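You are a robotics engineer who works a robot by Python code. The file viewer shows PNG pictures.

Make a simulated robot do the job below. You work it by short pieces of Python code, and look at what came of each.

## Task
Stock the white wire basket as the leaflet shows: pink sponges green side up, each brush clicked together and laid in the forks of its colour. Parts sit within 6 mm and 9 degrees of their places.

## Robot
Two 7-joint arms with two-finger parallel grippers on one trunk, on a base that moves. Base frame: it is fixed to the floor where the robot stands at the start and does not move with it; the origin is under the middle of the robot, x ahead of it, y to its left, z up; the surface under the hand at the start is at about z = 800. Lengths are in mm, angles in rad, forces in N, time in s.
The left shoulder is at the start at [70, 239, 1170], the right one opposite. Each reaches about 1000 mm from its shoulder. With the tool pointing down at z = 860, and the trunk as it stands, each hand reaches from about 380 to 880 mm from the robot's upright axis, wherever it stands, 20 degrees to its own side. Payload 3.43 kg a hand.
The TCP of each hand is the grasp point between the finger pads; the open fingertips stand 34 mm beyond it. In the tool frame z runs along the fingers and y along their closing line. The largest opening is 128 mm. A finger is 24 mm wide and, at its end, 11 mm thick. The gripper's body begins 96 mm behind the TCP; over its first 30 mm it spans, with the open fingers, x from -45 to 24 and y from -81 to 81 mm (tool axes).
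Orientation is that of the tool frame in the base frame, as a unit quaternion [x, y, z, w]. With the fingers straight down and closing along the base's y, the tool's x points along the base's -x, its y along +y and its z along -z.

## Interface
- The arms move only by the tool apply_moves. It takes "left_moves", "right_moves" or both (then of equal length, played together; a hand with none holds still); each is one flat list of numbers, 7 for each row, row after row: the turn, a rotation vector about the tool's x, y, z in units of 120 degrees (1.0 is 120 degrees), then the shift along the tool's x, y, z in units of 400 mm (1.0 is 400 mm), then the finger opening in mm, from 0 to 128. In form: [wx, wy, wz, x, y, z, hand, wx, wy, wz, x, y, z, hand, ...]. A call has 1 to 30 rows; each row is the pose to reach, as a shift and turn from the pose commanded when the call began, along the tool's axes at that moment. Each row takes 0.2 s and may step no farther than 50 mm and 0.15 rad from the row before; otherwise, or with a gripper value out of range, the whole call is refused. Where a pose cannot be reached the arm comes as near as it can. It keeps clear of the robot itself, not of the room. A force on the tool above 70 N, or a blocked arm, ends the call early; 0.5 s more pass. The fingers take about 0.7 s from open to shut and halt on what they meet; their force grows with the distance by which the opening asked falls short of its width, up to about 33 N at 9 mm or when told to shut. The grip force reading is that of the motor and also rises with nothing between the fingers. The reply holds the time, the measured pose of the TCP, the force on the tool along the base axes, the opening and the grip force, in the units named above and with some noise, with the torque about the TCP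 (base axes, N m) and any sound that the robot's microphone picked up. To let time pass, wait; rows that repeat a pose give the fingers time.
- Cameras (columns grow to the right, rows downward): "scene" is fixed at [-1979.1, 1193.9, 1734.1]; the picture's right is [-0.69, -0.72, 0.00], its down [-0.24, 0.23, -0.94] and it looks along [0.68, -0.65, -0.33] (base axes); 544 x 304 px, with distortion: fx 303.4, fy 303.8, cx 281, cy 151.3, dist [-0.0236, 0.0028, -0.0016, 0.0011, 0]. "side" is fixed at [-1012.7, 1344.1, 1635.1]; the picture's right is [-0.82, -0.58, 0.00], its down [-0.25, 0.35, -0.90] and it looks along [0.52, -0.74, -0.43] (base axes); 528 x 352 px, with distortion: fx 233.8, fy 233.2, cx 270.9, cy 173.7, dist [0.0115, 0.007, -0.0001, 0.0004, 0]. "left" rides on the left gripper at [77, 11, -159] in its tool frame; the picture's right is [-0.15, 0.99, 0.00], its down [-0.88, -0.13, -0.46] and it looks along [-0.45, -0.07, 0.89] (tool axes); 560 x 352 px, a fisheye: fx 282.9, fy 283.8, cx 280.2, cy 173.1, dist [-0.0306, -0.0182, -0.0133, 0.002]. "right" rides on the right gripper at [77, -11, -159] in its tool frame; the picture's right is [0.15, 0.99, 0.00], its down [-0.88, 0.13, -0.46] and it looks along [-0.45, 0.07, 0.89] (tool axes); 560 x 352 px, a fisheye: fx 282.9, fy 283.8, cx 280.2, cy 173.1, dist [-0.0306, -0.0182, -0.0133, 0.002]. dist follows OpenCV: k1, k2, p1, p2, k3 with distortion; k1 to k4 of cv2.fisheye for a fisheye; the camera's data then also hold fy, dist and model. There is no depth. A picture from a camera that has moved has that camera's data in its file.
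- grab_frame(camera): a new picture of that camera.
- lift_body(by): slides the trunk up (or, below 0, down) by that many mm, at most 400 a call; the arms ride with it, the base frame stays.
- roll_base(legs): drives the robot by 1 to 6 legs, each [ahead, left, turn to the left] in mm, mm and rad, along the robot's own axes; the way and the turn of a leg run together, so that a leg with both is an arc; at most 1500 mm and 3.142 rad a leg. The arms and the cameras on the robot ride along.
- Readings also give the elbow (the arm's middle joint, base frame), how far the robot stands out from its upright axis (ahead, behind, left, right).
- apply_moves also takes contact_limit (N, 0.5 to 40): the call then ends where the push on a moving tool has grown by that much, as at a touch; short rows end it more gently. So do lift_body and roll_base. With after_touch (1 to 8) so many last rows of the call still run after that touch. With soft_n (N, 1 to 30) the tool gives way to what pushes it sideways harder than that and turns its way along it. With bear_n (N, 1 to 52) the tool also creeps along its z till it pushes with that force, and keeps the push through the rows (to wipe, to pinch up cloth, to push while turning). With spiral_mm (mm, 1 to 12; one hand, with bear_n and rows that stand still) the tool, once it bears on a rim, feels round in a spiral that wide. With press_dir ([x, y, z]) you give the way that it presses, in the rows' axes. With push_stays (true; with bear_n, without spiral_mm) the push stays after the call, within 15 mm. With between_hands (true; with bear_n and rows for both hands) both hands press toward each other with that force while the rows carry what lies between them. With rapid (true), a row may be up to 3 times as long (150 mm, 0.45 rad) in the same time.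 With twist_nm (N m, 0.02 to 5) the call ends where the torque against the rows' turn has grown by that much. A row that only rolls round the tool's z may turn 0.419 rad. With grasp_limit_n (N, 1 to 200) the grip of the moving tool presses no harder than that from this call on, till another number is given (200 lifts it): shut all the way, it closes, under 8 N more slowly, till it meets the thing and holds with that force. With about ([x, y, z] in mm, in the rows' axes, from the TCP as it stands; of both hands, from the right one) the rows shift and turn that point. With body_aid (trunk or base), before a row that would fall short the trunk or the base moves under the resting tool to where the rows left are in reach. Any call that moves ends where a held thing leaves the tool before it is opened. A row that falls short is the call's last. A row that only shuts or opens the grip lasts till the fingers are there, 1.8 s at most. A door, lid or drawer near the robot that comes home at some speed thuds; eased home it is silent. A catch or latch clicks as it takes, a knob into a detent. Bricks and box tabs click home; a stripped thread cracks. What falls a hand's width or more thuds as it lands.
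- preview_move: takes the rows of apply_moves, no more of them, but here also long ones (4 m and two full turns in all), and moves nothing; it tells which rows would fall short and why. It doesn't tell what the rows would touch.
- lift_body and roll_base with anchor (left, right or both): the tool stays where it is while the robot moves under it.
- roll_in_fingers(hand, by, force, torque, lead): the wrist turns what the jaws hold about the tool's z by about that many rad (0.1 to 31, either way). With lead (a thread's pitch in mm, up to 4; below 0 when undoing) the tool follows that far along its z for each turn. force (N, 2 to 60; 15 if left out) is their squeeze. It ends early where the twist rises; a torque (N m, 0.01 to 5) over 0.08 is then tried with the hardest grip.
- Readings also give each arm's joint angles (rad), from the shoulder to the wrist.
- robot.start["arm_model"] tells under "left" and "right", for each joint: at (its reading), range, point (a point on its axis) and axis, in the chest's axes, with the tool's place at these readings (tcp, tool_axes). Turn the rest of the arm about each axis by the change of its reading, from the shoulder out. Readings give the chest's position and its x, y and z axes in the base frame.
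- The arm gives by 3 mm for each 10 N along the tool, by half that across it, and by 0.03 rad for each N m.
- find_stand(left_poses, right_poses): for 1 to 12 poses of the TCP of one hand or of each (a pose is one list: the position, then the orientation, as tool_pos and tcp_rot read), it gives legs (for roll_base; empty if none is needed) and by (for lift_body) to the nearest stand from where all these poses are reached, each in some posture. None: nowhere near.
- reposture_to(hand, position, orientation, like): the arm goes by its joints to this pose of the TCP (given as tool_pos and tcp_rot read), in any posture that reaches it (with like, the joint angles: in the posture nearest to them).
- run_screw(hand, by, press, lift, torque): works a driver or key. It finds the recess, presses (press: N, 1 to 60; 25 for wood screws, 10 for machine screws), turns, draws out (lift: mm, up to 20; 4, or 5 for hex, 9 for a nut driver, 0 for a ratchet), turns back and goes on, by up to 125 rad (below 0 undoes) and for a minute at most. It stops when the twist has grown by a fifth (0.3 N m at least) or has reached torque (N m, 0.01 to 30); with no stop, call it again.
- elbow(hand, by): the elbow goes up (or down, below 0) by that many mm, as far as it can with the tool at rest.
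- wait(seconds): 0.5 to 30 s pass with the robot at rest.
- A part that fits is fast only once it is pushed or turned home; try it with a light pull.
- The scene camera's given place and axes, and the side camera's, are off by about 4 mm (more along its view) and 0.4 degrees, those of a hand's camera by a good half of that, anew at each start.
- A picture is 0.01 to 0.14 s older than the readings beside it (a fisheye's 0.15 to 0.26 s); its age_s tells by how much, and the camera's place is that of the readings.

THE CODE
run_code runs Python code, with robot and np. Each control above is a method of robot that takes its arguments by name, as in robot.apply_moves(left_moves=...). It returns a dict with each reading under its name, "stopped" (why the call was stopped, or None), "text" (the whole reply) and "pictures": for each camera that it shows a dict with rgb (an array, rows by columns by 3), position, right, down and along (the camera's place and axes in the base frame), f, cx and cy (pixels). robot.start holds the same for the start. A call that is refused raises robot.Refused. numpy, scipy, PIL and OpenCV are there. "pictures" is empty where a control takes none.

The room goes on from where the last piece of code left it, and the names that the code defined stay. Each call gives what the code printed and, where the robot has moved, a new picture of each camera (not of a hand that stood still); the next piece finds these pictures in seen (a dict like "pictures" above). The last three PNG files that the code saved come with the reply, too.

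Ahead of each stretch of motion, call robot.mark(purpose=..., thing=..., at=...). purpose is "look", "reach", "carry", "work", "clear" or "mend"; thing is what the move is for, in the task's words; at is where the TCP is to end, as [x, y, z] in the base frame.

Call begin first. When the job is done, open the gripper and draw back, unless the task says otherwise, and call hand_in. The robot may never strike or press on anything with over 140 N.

Request:
begin()

```text
The code runs in /workdir/runs/start0.
time_s: 0.0
left_tool_pos: [353.5, 538.0, 1111.3]
left_tcp_rot: [0.0, 1.0, -0.001, -0.001]
left_force: [-0.4, -1.0, -0.3]
left_ft_torque: [-0.01, -0.03, 0.02]
left_finger_gap: 128.2
left_grasp_force: 0.0
left_joint angles: [0.431, 2.014, -0.253, 2.096, 2.021, -1.546, 0.368]
left_elbow: [24.9, 630.5, 1344.3]
right_tool_pos: [441.2, 35.4, 1169.4]
right_tcp_rot: [0.0, 1.0, 0.001, -0.001]
right_force: [-0.3, 0.5, -0.4]
right_ft_torque: [0.01, -0.01, 0.02]
right_finger_gap: 127.9
right_grasp_force: 0.1
right_joint angles: [1.772, 0.145, -1.119, 1.862, -1.22, 1.958, -1.311]
right_elbow: [488.1, -274.1, 1270.1]
trunk travel left (down, up): [-650.0, 290.0]
robot x, y, heading: [0.5, -1.8, -0.002]
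stands out: [564.0, 299.0, 715.0, 344.0]
chest position: [3.1, 3.0, 1168.9]
chest axes: [[1.0, 0.0, -0.0028], [0.0, 1.0, -0.0021], [0.0028, 0.0021, 1.0]]
at 0 s; pictures: scene, right, left, side
```

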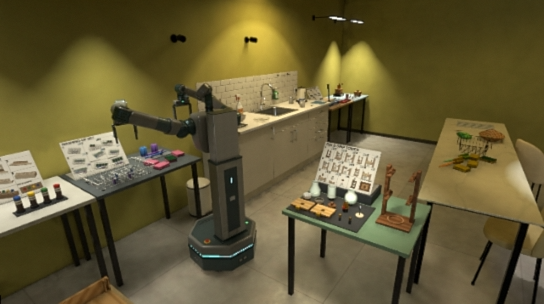

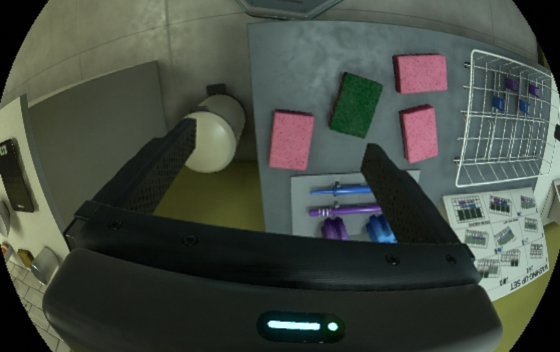

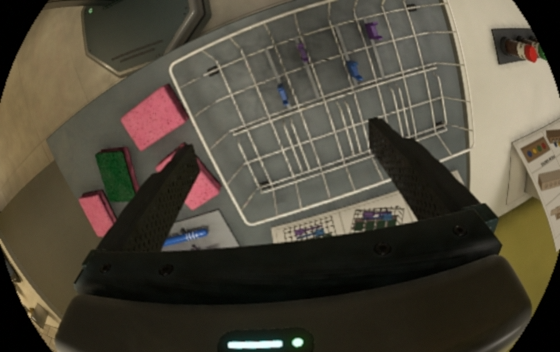

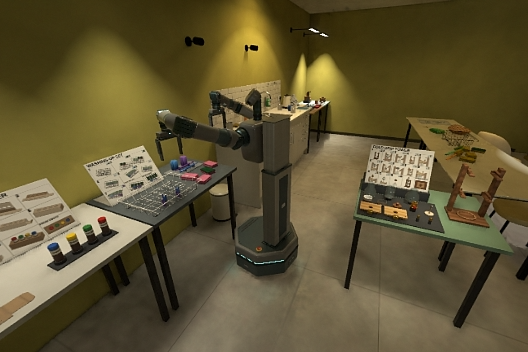

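```python
import cv2, numpy as np
from PIL import Image
print(robot.start.keys())
P=robot.start['pictures']
for k,v in P.items():
    print(k,{a:(b if a!='rgb' else b.shape) for a,b in v.items()})
print(robot.start['arm_model'])
def up(rgb,name,s=3,box=None):
    im=Image.fromarray(rgb)
    if box: im=im.crop(box)
    im=im.resize((int(im.width*s),int(im.height*s)),Image.LANCZOS); im.save(name)
up(P['right']['rgb'],'r.png',3)
up(P['left']['rgb'],'l.png',3)
up(P['side']['rgb'],'s.png',8,(70,120,250,240))
```

```text
dict_keys(['stopped', 'text', 'time_s', 'left_tool_pos', 'left_tcp_rot', 'left_force', 'left_ft_torque', 'left_finger_gap', 'left_grasp_force', 'left_joint angles', 'left_elbow', 'right_tool_pos', 'right_tcp_rot', 'right_force', 'right_ft_torque', 'right_finger_gap', 'right_grasp_force', 'right_joint angles', 'right_elbow', 'trunk travel left (down, up)', 'robot x, y, heading', 'stands out', 'chest position', 'chest axes', 'pictures', 'arm_model'])
scene {'position': array([-1979.1,  1193.9,  1734.1]), 'right': array([-0.6902, -0.7236,  0.    ]), 'down': array([-0.2385,  0.2275, -0.9441]), 'along': array([ 0.6832, -0.6516, -0.3296]), 'f': 303.4, 'cx': 281.0, 'cy': 151.3, 'fy': 303.8, 'dist': array([-0.0236,  0.0028, -0.0016,  0.0011,  0.    ]), 'model': 'radial', 'age_s': 0.105, 'rgb': (304, 544, 3)}
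right {'position': array([ 364.1,   24.6, 1329.5]), 'right': array([-0.1456,  0.9894, -0.001 ]), 'down': array([0.8808, 0.1301, 0.4553]), 'along': array([ 0.4506,  0.0654, -0.8904]), 'f': 282.9, 'cx': 280.2, 'cy': 173.1, 'fy': 283.8, 'dist': array([-0.0306, -0.0182, -0.0133,  0.002 ]), 'model': 'fisheye', 'age_s': 0.206, 'rgb': (352, 560, 3)}
left {'position': array([ 276.2,  550. , 1269.7]), 'right': array([ 1.464e-01,  9.892e-01, -3.000e-04]), 'down': array([ 0.8806, -0.1302,  0.4556]), 'along': array([ 0.4507, -0.0669, -0.8902]), 'f': 282.9, 'cx': 280.2, 'cy': 173.1, 'fy': 283.8, 'dist': array([-0.0306, -0.0182, -0.0133,  0.002 ]), 'model': 'fisheye', 'age_s': 0.2, 'rgb': (352, 560, 3)}
side {'position': array([-1012.7,  1344.1,  1635.1]), 'right': array([-0.8172, -0.5764,  0.    ]), 'down': array([-0.2468,  0.3499, -0.9037]), 'along': array([ 0.5209, -0.7385, -0.4282]), 'f': 233.8, 'cx': 270.9, 'cy': 173.7, 'fy': 233.2, 'dist': array([ 0.0115,  0.007 , -0.0001,  0.0004,  0.    ]), 'model': 'radial', 'age_s': 0.108, 'rgb': (352, 528, 3)}
{'left': {'at': [0.43075, 2.01446, -0.25255, 2.09597, 2.02179, -1.54654, 0.36844], 'range': [[-1.15192, 2.96706], [-0.40143, 2.56563], [-2.56563, 2.56563], [0.03491, 2.51327], [-2.86234, 2.86234], [-2.00713, 2.00713], [-3.00197, 3.00197]], 'point': [[66.7, 160.9, 0.9], [66.7, 237.0, 1.0], [43.5, 353.0, 51.3], [21.2, 627.1, 175.3], [132.5, 615.6, 187.4], [346.0, 533.2, 182.5], [346.2, 533.3, 127.5]], 'axis': [[0.0, -1.0, -0.0021], [0.9075, -0.0009, 0.4201], [0.1803, -0.9024, -0.3913], [0.1407, 0.4174, -0.8978], [-0.9327, 0.36, 0.0213], [-0.3602, -0.9329, -0.0046], [-0.0046, -0.0032, 1.0]], 'slides': [False, False, False, False, False, False, False], 'tcp': [347.1, 533.9, -53.5], 'tool_axes': [[-1.0, 0.0, -0.0046], [0.0, 1.0, 0.0032], [0.0046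, 0.0032, -1.0]]}, 'right': {'at': [1.77151, 0.14486, -1.11806, 1.86174, -1.22051, 1.95861, -1.30987], 'range': [[-1.15192, 2.96706], [-0.40143, 2.56563], [-2.56563, 2.56563], [0.03491, 2.51327], [-2.86234, 2.86234], [-2.00713, 2.00713], [-3.00197, 3.00197]], 'point': [[66.7, -165.7, 0.2], [66.7, -241.9, 0.1], [191.2, -260.5, 25.7], [483.1, -274.8, 100.5], [487.8, -174.9, 152.0], [432.7, 29.5, 239.0], [432.9, 29.7, 184.0]], 'axis': [[0.0, -1.0, -0.0021], [0.2022, 0.002, -0.9793], [0.9691, -0.1448, 0.1998], [-0.2437, -0.4347, 0.867], [-0.2409, 0.893, 0.38], [-0.966, -0.2584, -0.0053], [0.0046, 0.0033, -1.0]], 'slides': [False, False, False, False, False, False, False], 'tcp': [433.7, 30.3, 3.0], 'tool_axes': [[-1.0, -0.0005, -0.0046], [-0.0005, 1.0, 0.0033], [0.0046, 0.0033, -1.0]]}}
at 0 s; pictures: r.png, l.png, s.png
```

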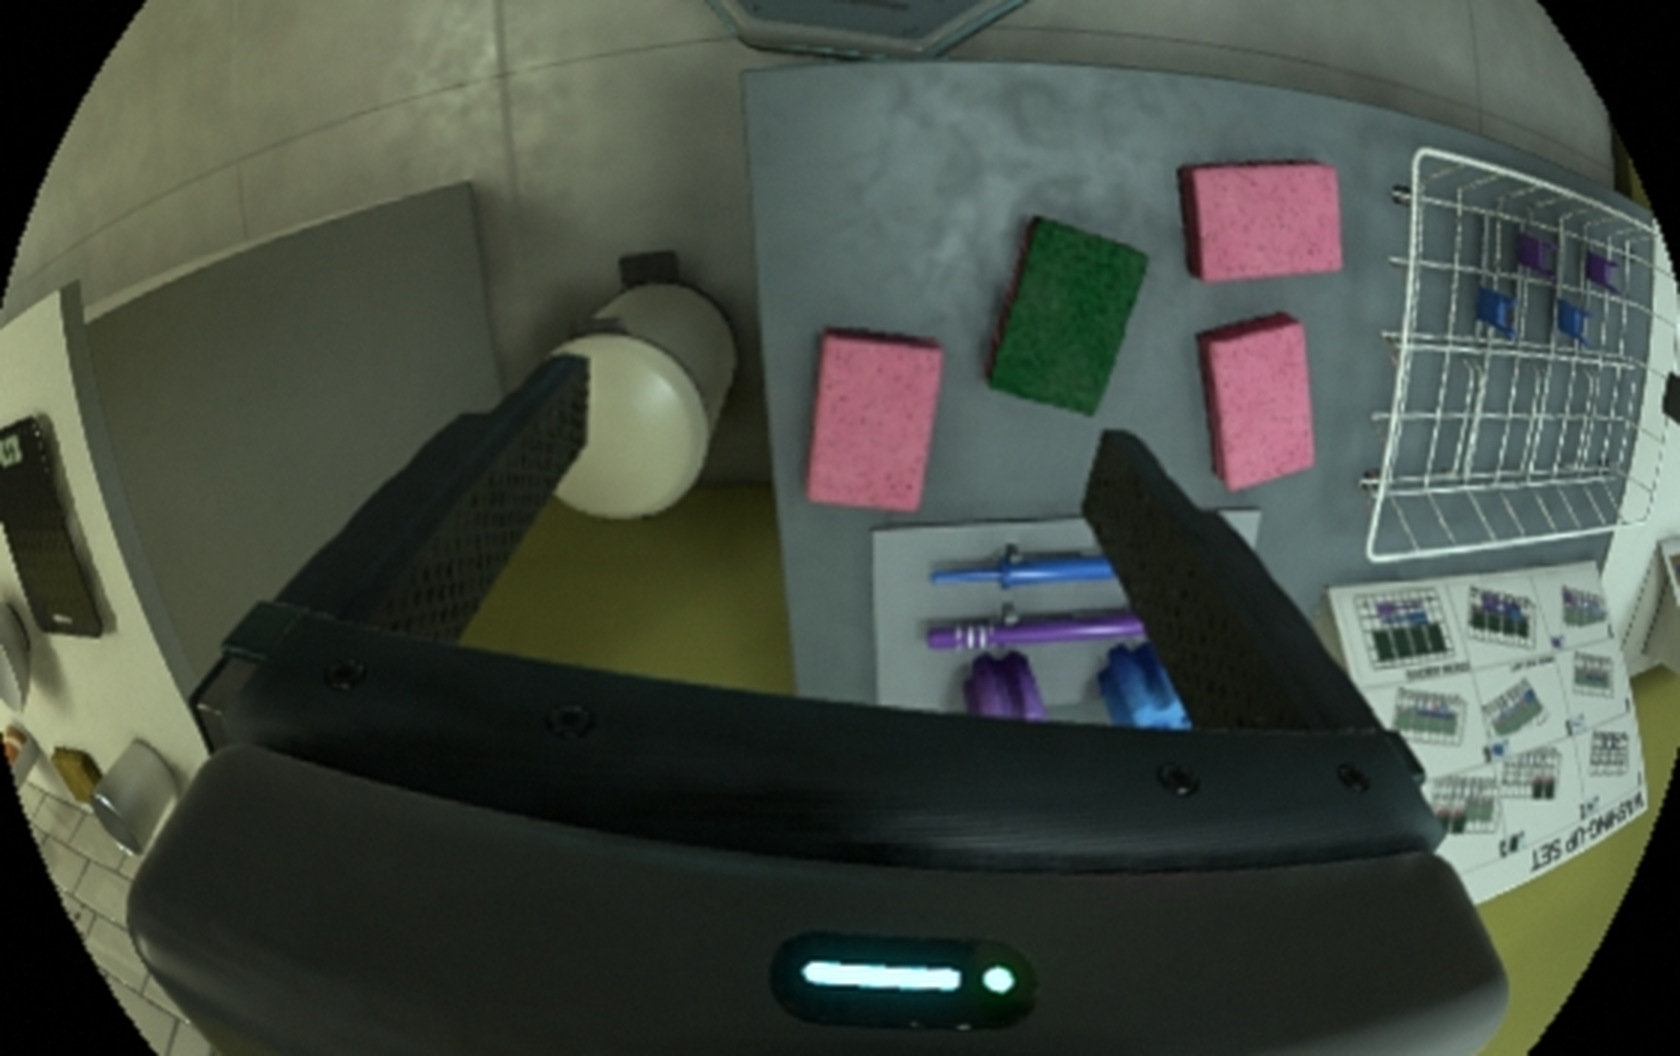

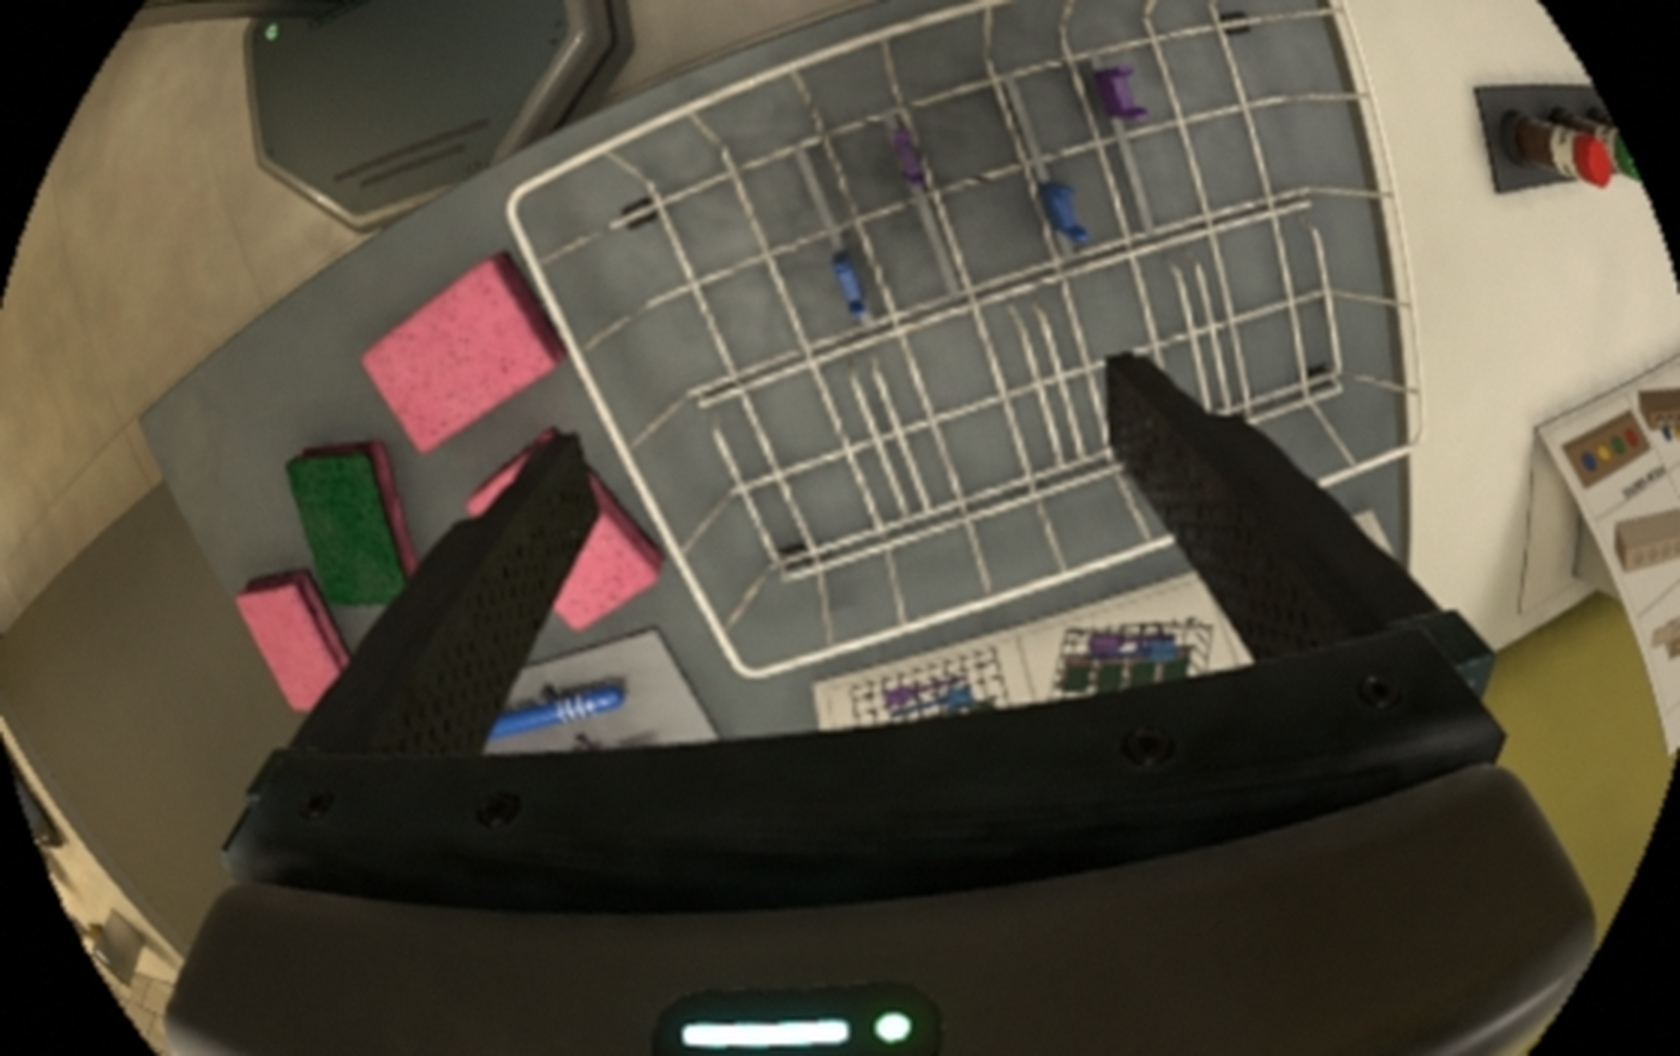

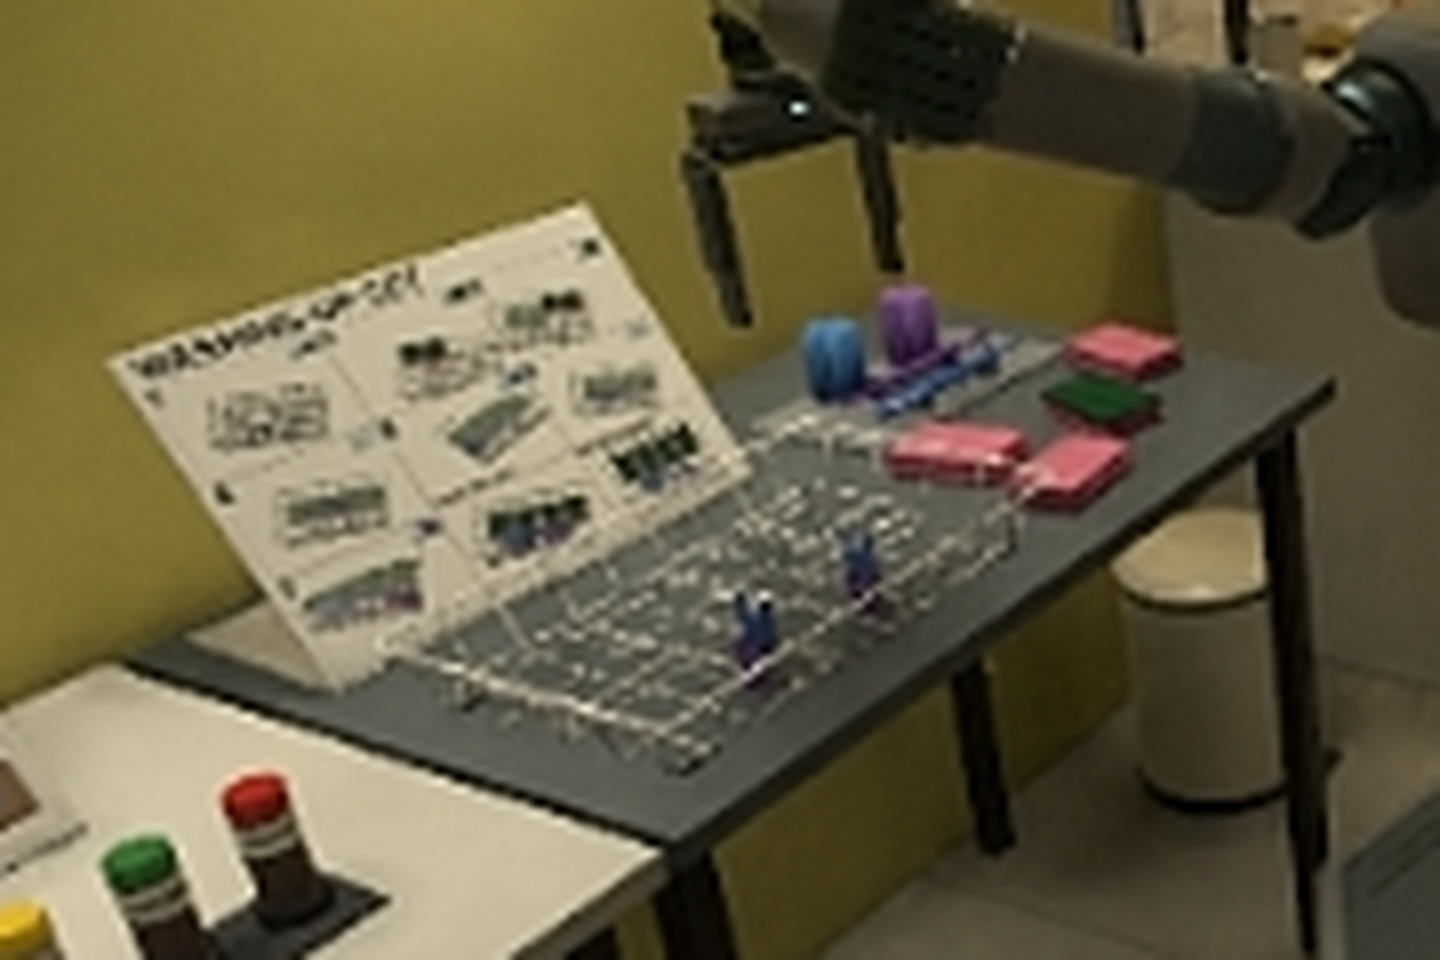

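```python
from scipy.spatial.transform import Rotation as Rot
from PIL import ImageDraw
np.set_printoptions(precision=1,suppress=True,linewidth=160)
def camR(c): return np.stack([c['right'],c['down'],c['along']],1)
def proj(c,X):
    X=np.asarray(X,float); sh=X.shape[:-1]
    p=(X.reshape(-1,3)-c['position'])@camR(c)
    d=c['dist']
    if c['model']=='fisheye':
        r=np.hypot(p[:,0],p[:,1])+1e-12; th=np.arctan2(r,p[:,2])
        td=th*(1+d[0]*th**2+d[1]*th**4+d[2]*th**6+d[3]*th**8)
        x=td*p[:,0]/r; y=td*p[:,1]/r
        bad=th>1.25
    else:
        x0=p[:,0]/p[:,2]; y0=p[:,1]/p[:,2]; r2=x0**2+y0**2
        k=1+d[0]*r2+d[1]*r2**2+d[4]*r2**3
        x=x0*k+2*d[2]*x0*y0+d[3]*(r2+2*x0**2); y=y0*k+d[2]*(r2+2*y0**2)+2*d[3]*x0*y0
        bad=p[:,2]<=0
    uv=np.stack([c['f']*x+c['cx'],c['fy']*y+c['cy']],1)
    uv[bad]=-1000
    return uv.reshape(sh+(2,))
def ray(c,uv):
    u,v=uv; x=(u-c['cx'])/c['f']; y=(v-c['cy'])/c['fy']; d=c['dist']
    if c['model']=='fisheye':
        td=np.hypot(x,y)+1e-12; th=td
        for _ in range(30): th=td/(1+d[0]*th**2+d[1]*th**4+d[2]*th**6+d[3]*th**8)
        p=np.array([np.sin(th)*x/td,np.sin(th)*y/td,np.cos(th)])
    else:
        q=cv2.undistortPoints(np.array([[[u,v]]],float),np.array([[c['f'],0,c['cx']],[0,c['fy'],c['cy']],[0,0,1]]),np.array(d))[0,0]
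        p=np.array([q[0],q[1],1.]); p/=np.linalg.norm(p)
    r=camR(c)@p
    return r/np.linalg.norm(r)
def onz(c,uv,z):
    r=ray(c,uv); return c['position']+r*(z-c['position'][2])/r[2]
def tri(obs):
    A=np.zeros((3,3)); b=np.zeros(3)
    for c,uv in obs:
        r=ray(c,uv); M=np.eye(3)-np.outer(r,r); A+=M; b+=M@c['position']
    X=np.linalg.solve(A,b)
    return X,[np.round(proj(c,X)-np.array(uv),1).tolist() for c,uv in obs]
def plane(c,O,ex,ey,w,h,s):
    ii,jj=np.meshgrid(np.arange(int(w*s))/s,np.arange(int(h*s))/s)
    X=np.array(O,float)+ii[...,None]*np.array(ex,float)+jj[...,None]*np.array(ey,float)
    uv=proj(c,X).astype(np.float32)
    return cv2.remap(c['rgb'],uv[...,0],uv[...,1],cv2.INTER_CUBIC)
def top(c,z,xr,yr,s=2,name=None,grid=50):
    im=plane(c,[xr[1],yr[1],z],[0,-1,0],[-1,0,0],yr[1]-yr[0],xr[1]-xr[0],s)
    I=Image.fromarray(im); D=ImageDraw.Draw(I,'RGBA')
    if grid:
        for x in range(int(np.ceil(xr[0]/grid)*grid),int(xr[1])+1,grid):
            v=(xr[1]-x)*s; D.line([(0,v),(I.width,v)],fill=(255,255,0,60)); D.text((2,v),str(x),fill=(255,255,0,255))
        for y in range(int(np.ceil(yr[0]/grid)*grid),int(yr[1])+1,grid):
            u=(yr[1]-y)*s; D.line([(u,0),(u,I.height)],fill=(255,255,0,60)); D.text((u+2,2),str(y),fill=(255,255,0,255))
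    if name: I.save(name)
    return I
def avg(cam,n=6):
    L=[]
    for i in range(n):
        r=robot.grab_frame(camera=cam); c=r['pictures'][cam]; L.append(c)
    o=dict(L[-1]); o['rgb']=np.mean([c['rgb'].astype(np.float32) for c in L],0).round().astype(np.uint8)
    for k in ['position','right','down','along']: o[k]=np.mean([c[k] for c in L],0)
    return o
R0=avg('right');L0=avg('left');S0=avg('side');C0=avg('scene')
top(R0,800,(200,900),(-100,800),1.8,'r.png')
top(L0,800,(200,900),(-100,800),1.8,'l.png')
up(np.rot90(R0['rgb'][180:310,430:560],2).copy(),'s.png',9)
```

```text
at 0 s; pictures: r.png, l.png, s.png
```

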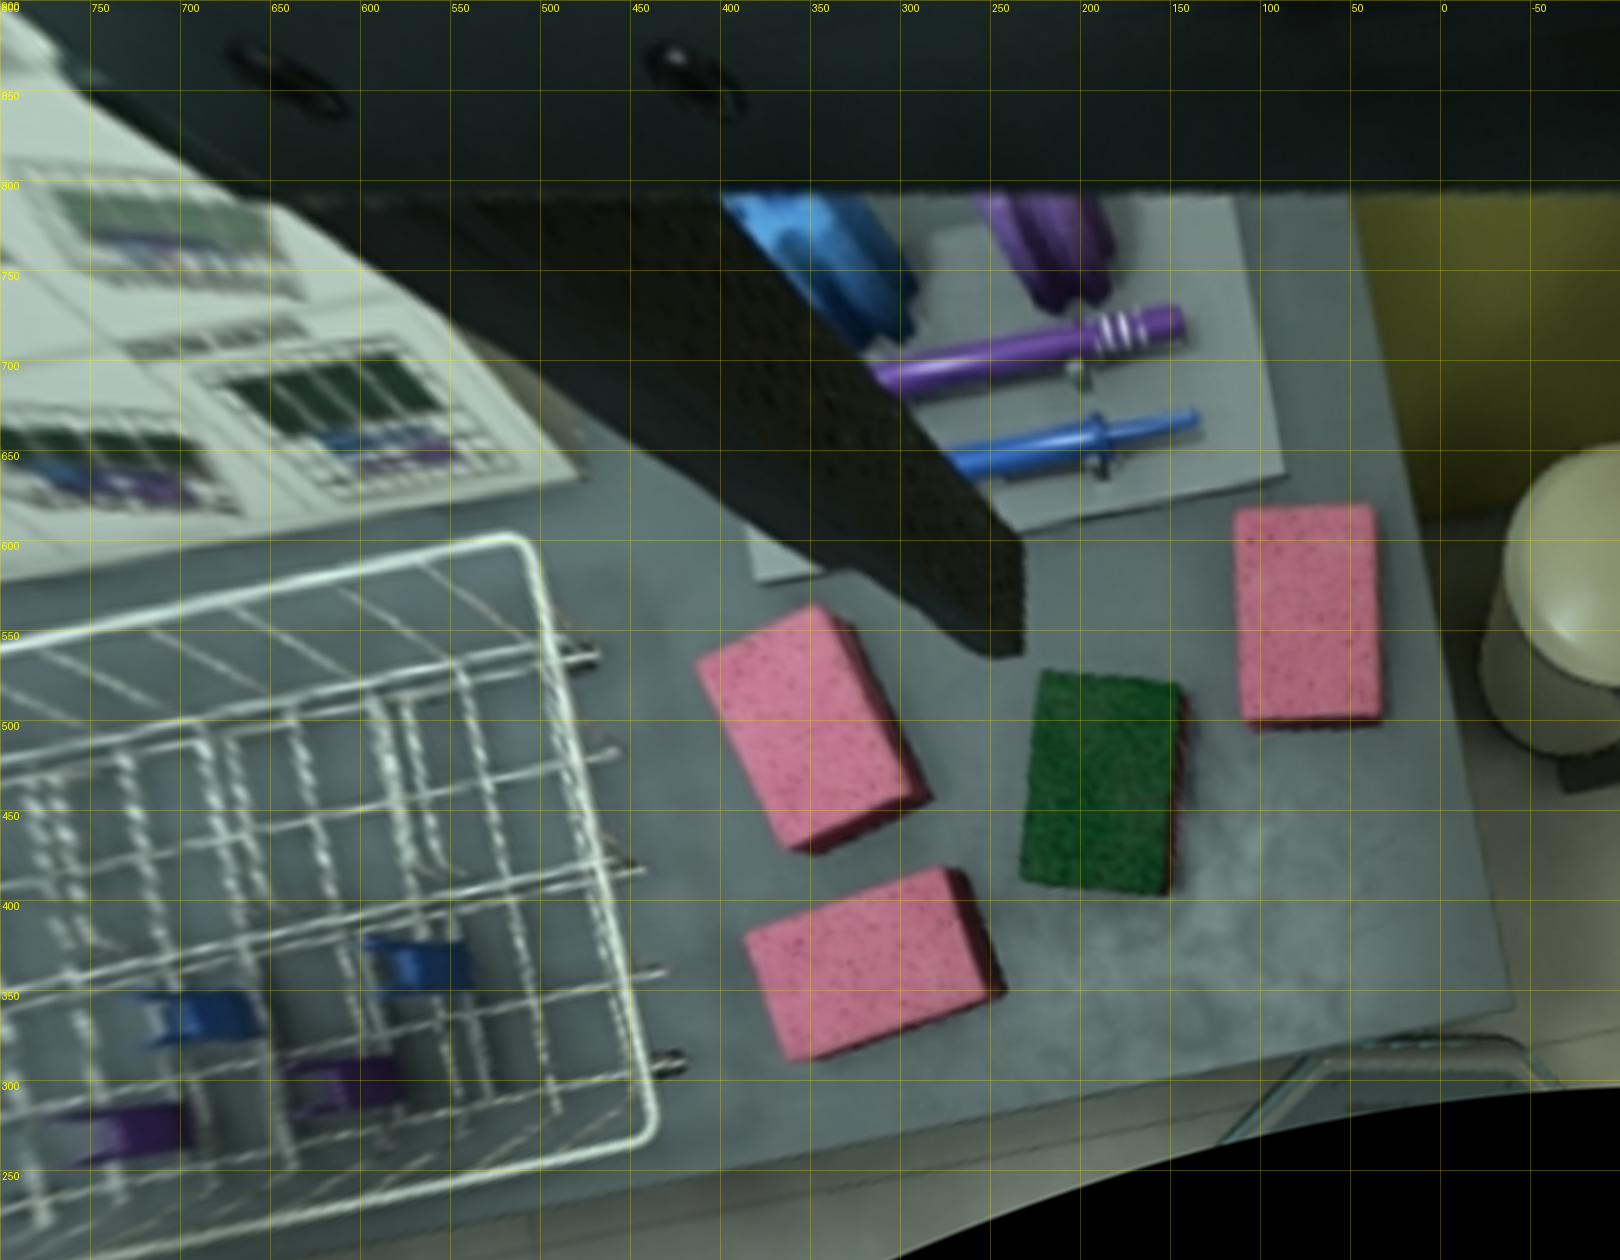

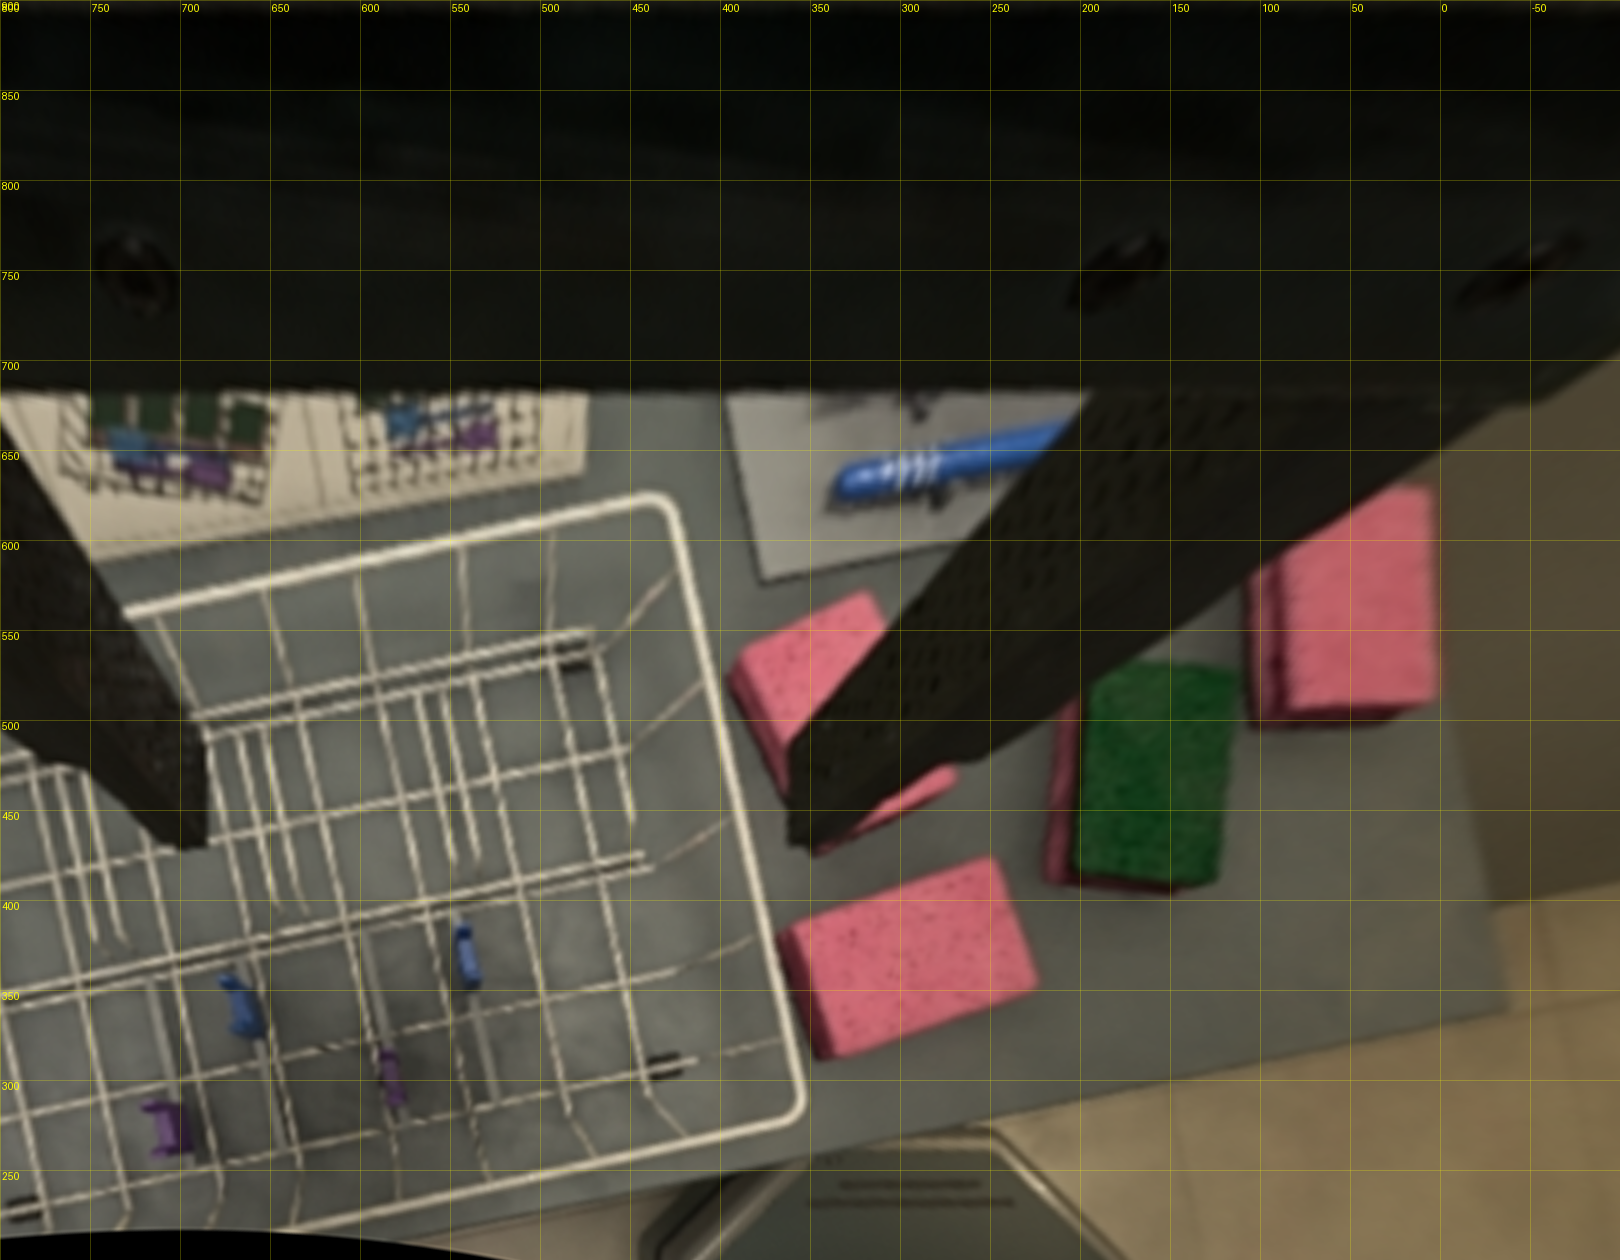

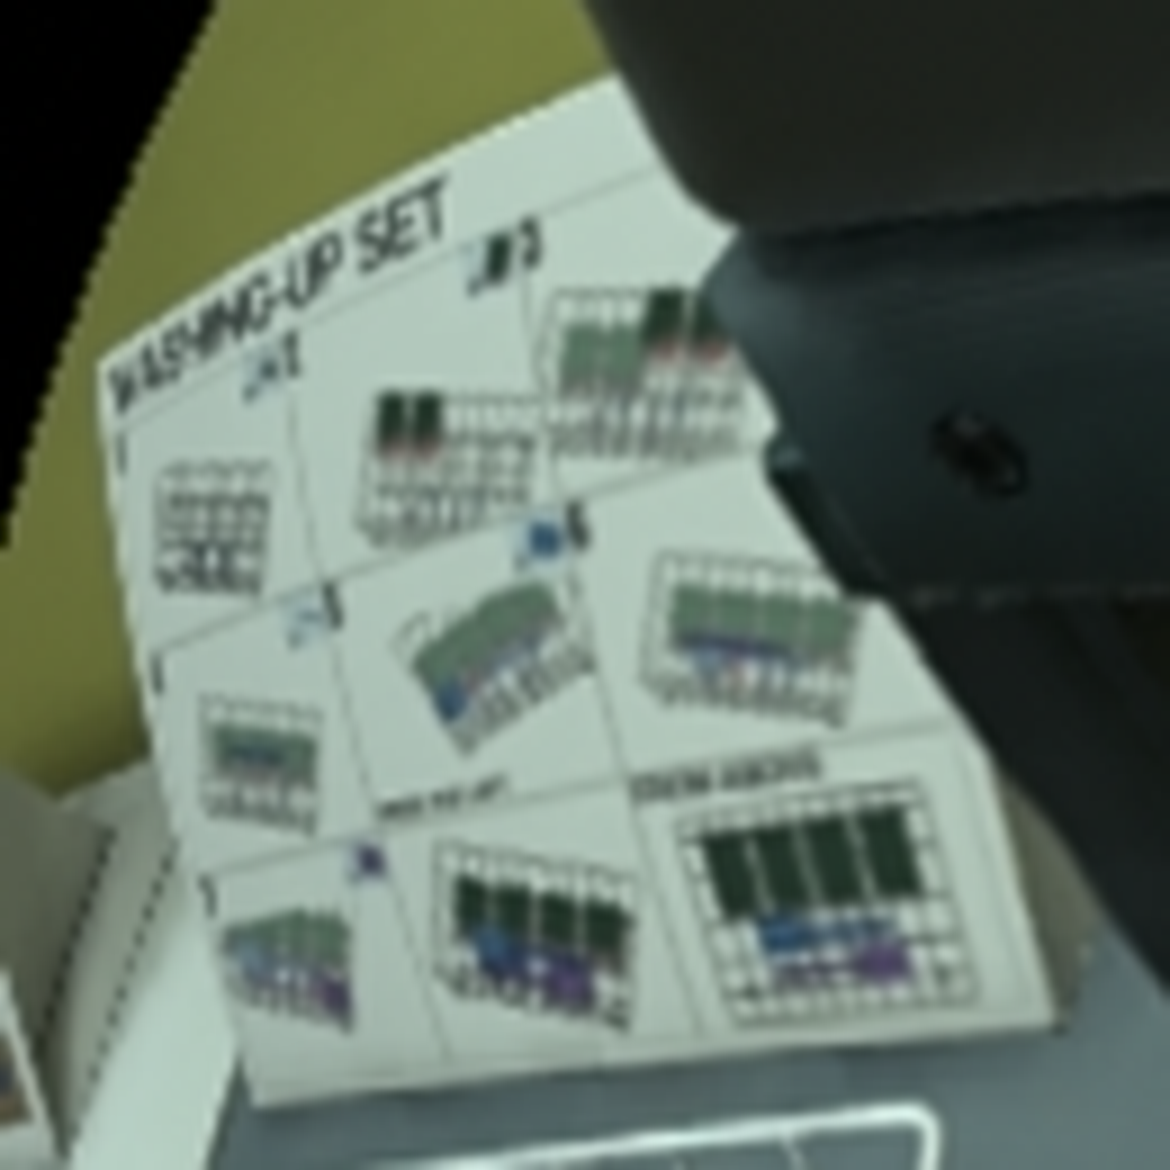

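```python
def sp(x,y): return (70+x/8-.5,120+y/8-.5)
def rp(x,y): return (560-x/9-.5,310-y/9-.5)
TL,e=tri([(S0,sp(105,360)),(R0,rp(98,365))]);print(TL,e)
BL,e=tri([(S0,sp(335,692)),(R0,rp(255,1107))]);print(BL,e)
BR,e=tri([(S0,sp(755,470)),(R0,rp(1060,1030))]);print(BR,e)
ex=(BR-BL)/np.linalg.norm(BR-BL); ey=(BL-TL)/np.linalg.norm(BL-TL); print(ex*100,ey*100,np.linalg.norm(BR-BL),np.linalg.norm(BL-TL),np.cross(ex,ey)*100)
a=plane(S0,TL-10*ex-10*ey,ex,ey,450,350,2);b=plane(R0,TL-10*ex-10*ey,ex,ey,450,350,2)
Image.fromarray(np.hstack([a,b])).save('l.png')
up(S0['rgb'],'s.png',16,(160,145,225,190))
up(C0['rgb'],'c.png',12,(55,125,200,205))
```

```text
[ 709.   918.3 1061.4] [[0.2, 0.2], [0.1, 0.4]]
[559.6 891.8 800.6] [[-0.0, -0.0], [-0.0, -0.0]]
[634.1 474.1 806.1] [[0.4, 0.3], [0.6, 1.3]]
[ 17.6 -98.4   1.3] [-49.5  -8.8 -86.4] 424.3349098771203 301.8121051270704 [ 85.2  14.5 -50.3]
at 0 s; pictures: l.png, s.png, c.png
```

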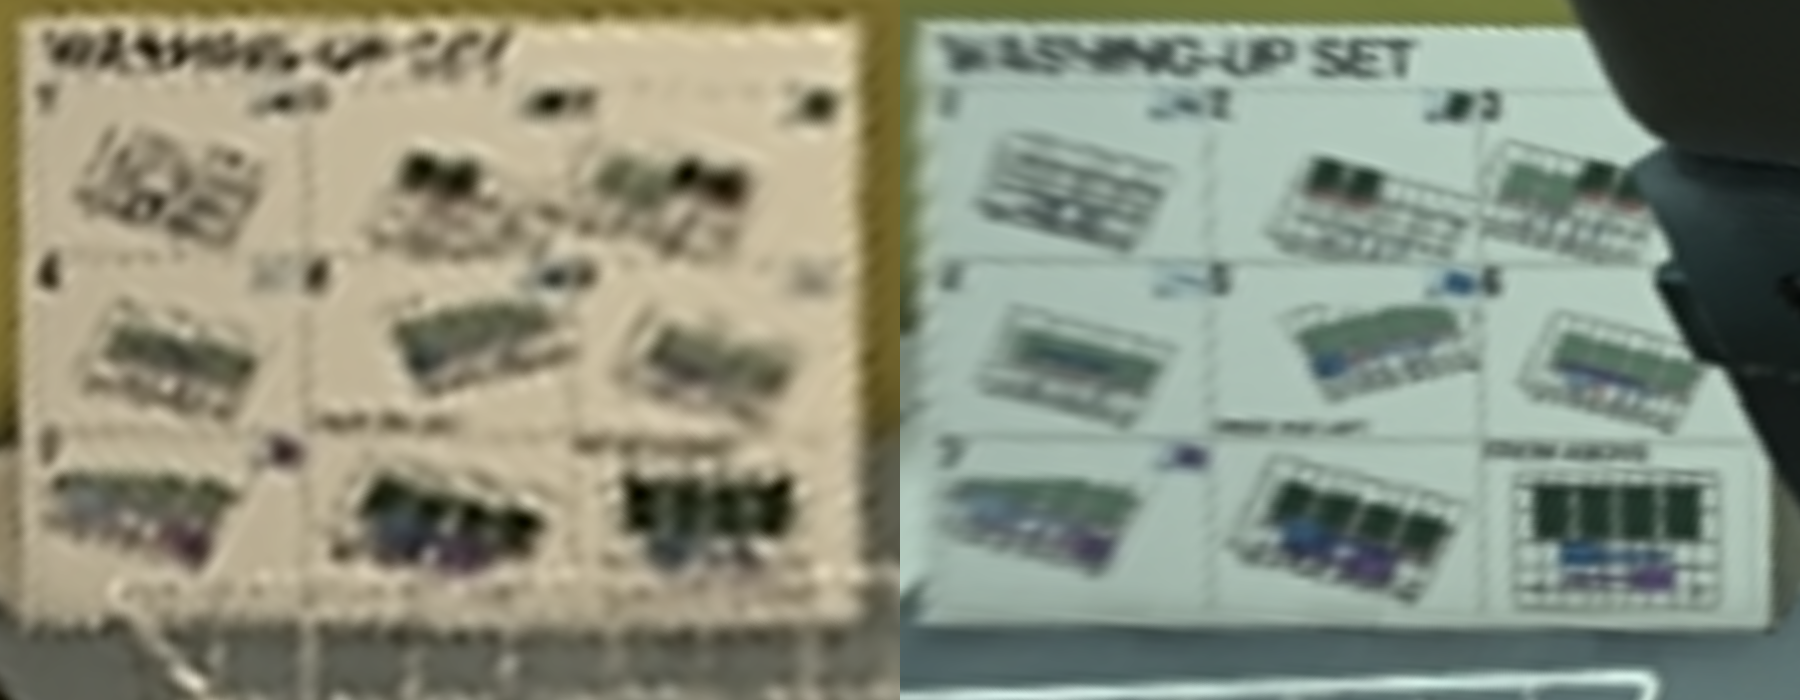

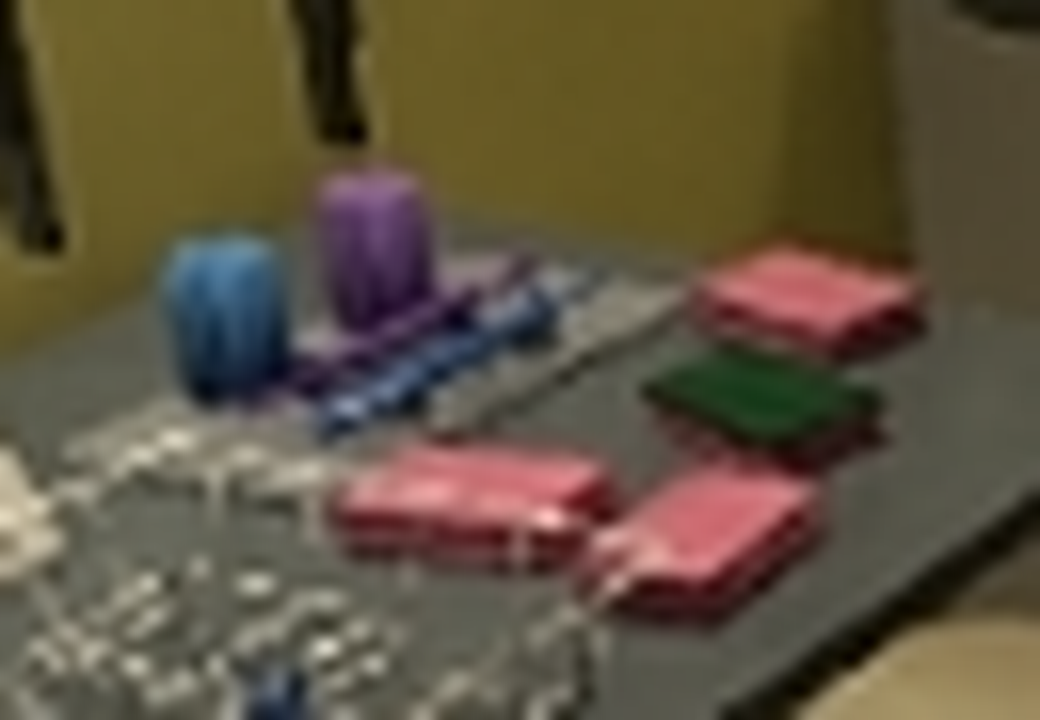

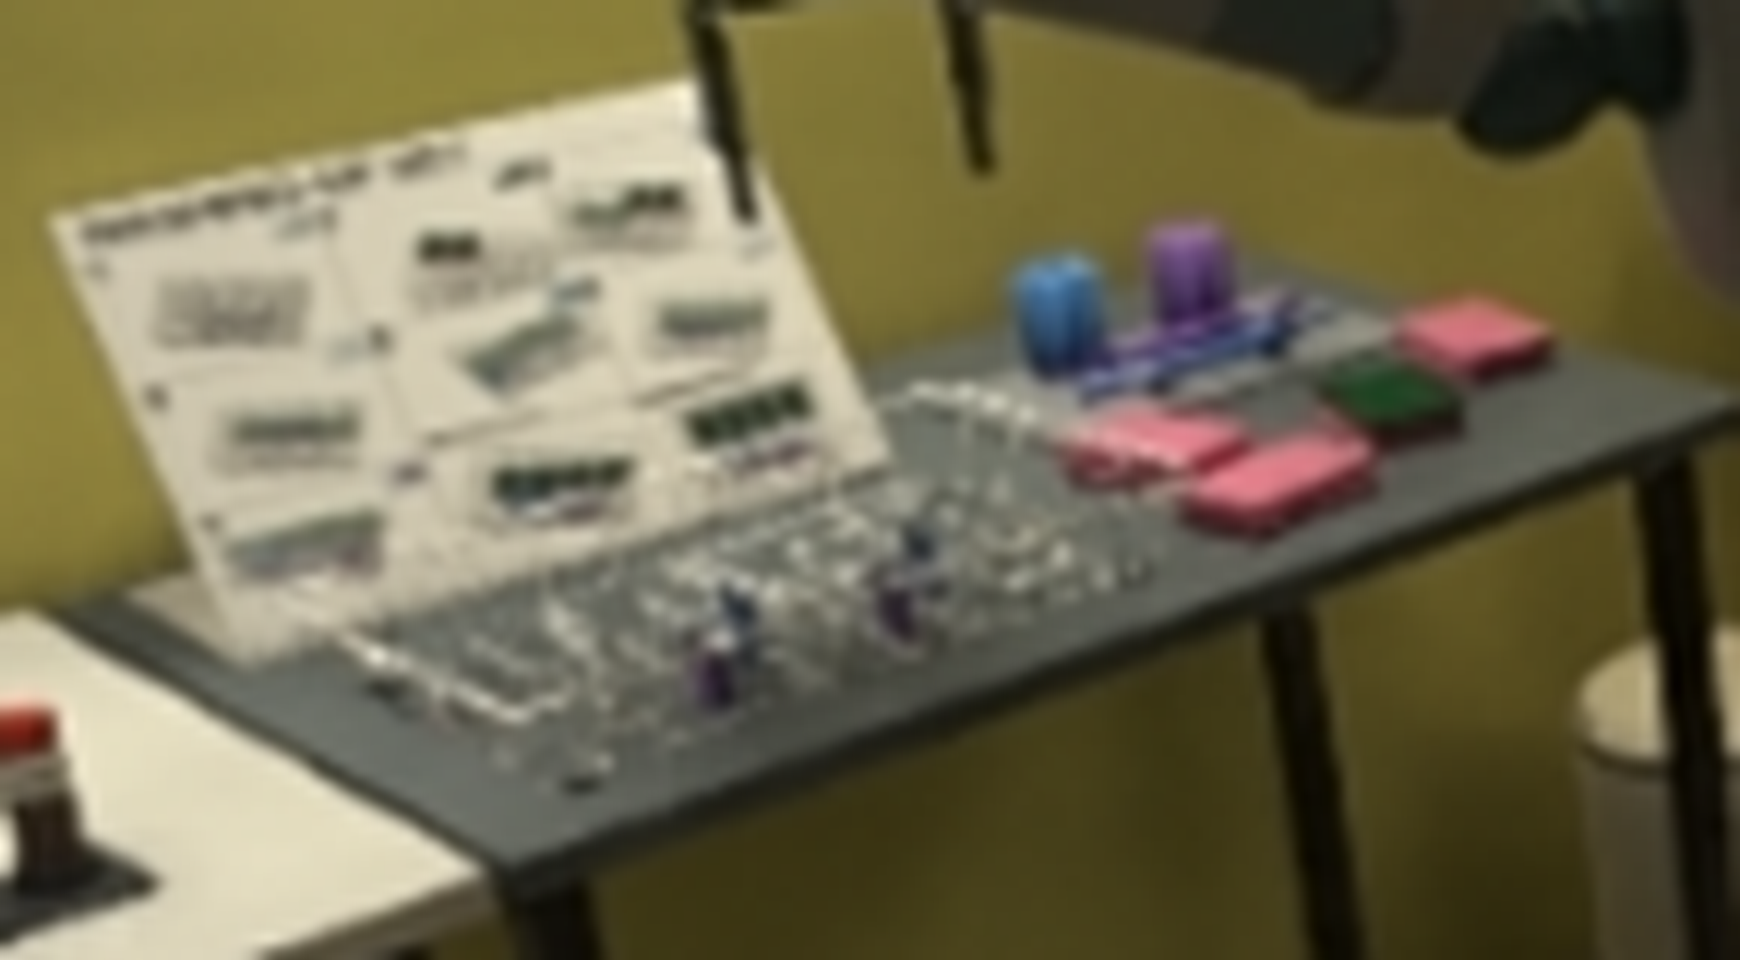

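```python
from scipy.spatial.transform import Slerp
ST=dict(robot.start)
def Rm(q): return Rot.from_quat(q).as_matrix()
def meas(h,r=None):
    r=r or ST
    return np.array(r[h+'_tool_pos'],float),Rm(r[h+'_tcp_rot'])
CMD={h:meas(h) for h in ['left','right']}
GAP={'left':128.,'right':128.}
def nrm(v): v=np.asarray(v,float); return v/np.linalg.norm(v)
def frame(z,x=None,y=None):
    z=nrm(z)
    if x is not None:
        x=np.asarray(x,float); x=nrm(x-z*(x@z)); y=np.cross(z,x)
    else:
        y=np.asarray(y,float); y=nrm(y-z*(y@z)); x=np.cross(y,z)
    return np.stack([x,y,z],1)
def rv(a,deg): return Rot.from_rotvec(nrm(a)*np.radians(deg)).as_matrix()
def rel(h,poses,base=None):
    p0,R0_=base or CMD[h]; out=[]
    for p,R,g in poses:
        w=Rot.from_matrix(R0_.T@R).as_rotvec()/np.radians(120); s=R0_.T@(p-p0)/400
        out+= [*map(float,w),*map(float,s),float(np.clip(g,0,128))]
    return out
def show(r):
    for k in ['time_s','stopped']: print(k,r.get(k),end='; ')
    print()
    for h in ['left','right']:
        if h+'_tool_pos' in r:
            p,R=meas(h,r)
            print(h,'p',p,'err',p-CMD[h][0],'rot err',np.degrees(Rot.from_matrix(R@CMD[h][1].T).as_rotvec()),'F',r[h+'_force'],'T',r[h+'_ft_torque'],'gap',r[h+'_finger_gap'],r[h+'_grasp_force'],'\n   q',np.round(r[h+'_joint angles'],2).tolist(),'elbow',r[h+'_elbow'])
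    known=('time_s','left_','right_','trunk travel','robot x','stands out','chest')
    for l in r['text'].split('\n'):
        if not l.startswith(known): print('  >',l)
nL=np.array([-.852,-.145,.503])
ctr=TL+210*ex+160*ey
print(ctr)
Rl=frame(rv(ex,0)@nrm([0.80,0.14,-0.58]),y=-ex)
campos=ctr+nL*340+np.array([0,0,15])
pl=campos-Rl@np.array([77,11,-159])
print(pl,Rl)
r=robot.preview_move(left_moves=rel('left',[(pl,Rl,128)]))
print(r)
```

```text
[666.7 697.5 925.9]
[ 550.3  668.4 1082.3] [[-0.6 -0.2  0.8]
 [-0.1  1.   0.1]
 [-0.8 -0.  -0.6]]
{'stopped': None, 'text': 'every row is in reach', 'every row is in reach': '', 'pictures': {}}
at 0 s; pictures: scene, side
```

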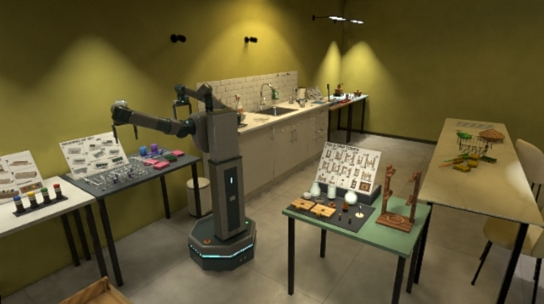

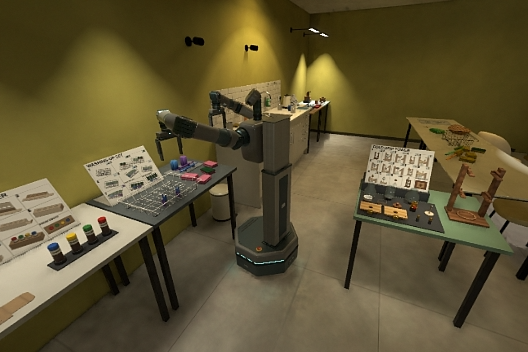

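```python
WA=np.radians(12); W=rv([0,0,1],12)   # work frame (u away, v left): base = W @ work
def meas(h,r=None):
    r=r or ST
    return W.T@np.array(r[h+'_tool_pos'],float),W.T@Rm(r[h+'_tcp_rot'])
def wcam(c):
    o=dict(c)
    for k in ['position','right','down','along']: o[k]=W.T@np.array(c[k],float)
    return o
_avg=avg
def snap(cam,n=5): return wcam(_avg(cam,n))
R0,L0,S0,C0=[wcam(c) for c in (R0,L0,S0,C0)]
TL,BL,BR,ex,ey,nL,ctr=[W.T@a for a in (TL,BL,BR,ex,ey,nL,ctr)]
def sync(r,hands=('left','right')):
    for h in hands: CMD[h]=meas(h,r)
def mark(purpose,thing,at): robot.mark(purpose=purpose,thing=thing,at=[float(a) for a in W@np.array(at,float)])
def show(r):
    print('t',r.get('time_s'),'stopped',r.get('stopped'))
    for h in ['left','right']:
        if h+'_tool_pos' in r:
            p,R=meas(h,r)
            print(h,'p',p,'err',p-CMD[h][0],'roterr',np.degrees(Rot.from_matrix(R@CMD[h][1].T).as_rotvec()),'F',W.T@r[h+'_force'],'T',np.round(W.T@r[h+'_ft_torque'],2).tolist(),'gap',r[h+'_finger_gap'],r[h+'_grasp_force'],'\n   q',np.round(r[h+'_joint angles'],2).tolist(),'elbow',W.T@r[h+'_elbow'])
    known=('time_s','left_','right_','trunk travel','robot x','stands out','chest')
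    for l in r['text'].split('\n'):
        if not l.startswith(known): print('  >',l)
th=WA; d=np.array([-.208,.978])*280
a=d[0]*np.cos(th/2)+d[1]*np.sin(th/2); b=-d[0]*np.sin(th/2)+d[1]*np.cos(th/2)
k=(th/2)/np.sin(th/2)
mark('reach','pink sponges',[441,315,1169])
r=robot.roll_base(legs=[[a*k,b*k,th+0.002]]); ST.update(r); sync(r); show(r); print(r['robot x, y, heading'],r['chest position'],r['chest axes'])
R1=snap('right');L1=snap('left')
top(R1,800,(280,880),(-100,800),2,'r.png')
top(L1,800,(280,880),(100,1000),2,'l.png')
```

```text
t 2.5 stopped None
left p [ 354.5  818.3 1111.2] err [0. 0. 0.] roterr [0. 0. 0.] F [ 0.3 -0.2 -0.2] T [0.01, 0.01, 0.02] gap 128.2 0.1 
   q [0.43, 2.01, -0.25, 2.09, 2.02, -1.55, 0.37] elbow [  27.2  907.2 1343.5]
right p [ 440.8  313.3 1169.4] err [0. 0. 0.] roterr [0. 0. 0.] F [ 0.1  0.1 -0.1] T [-0.02, 0.01, 0.02] gap 127.9 0.1 
   q [1.77, 0.14, -1.12, 1.86, -1.22, 1.96, -1.31] elbow [ 482.7    5.7 1268.3]
[-56.6, 277.5, 0.203] [-54.2, 276.2, 1168.4] [[0.9786, 0.2058, -0.0026], [-0.2059, 0.9786, -0.0031], [0.0019, 0.0036, 1.0]]
at 2 s; pictures: scene, right, left, side, r.png, l.png
```

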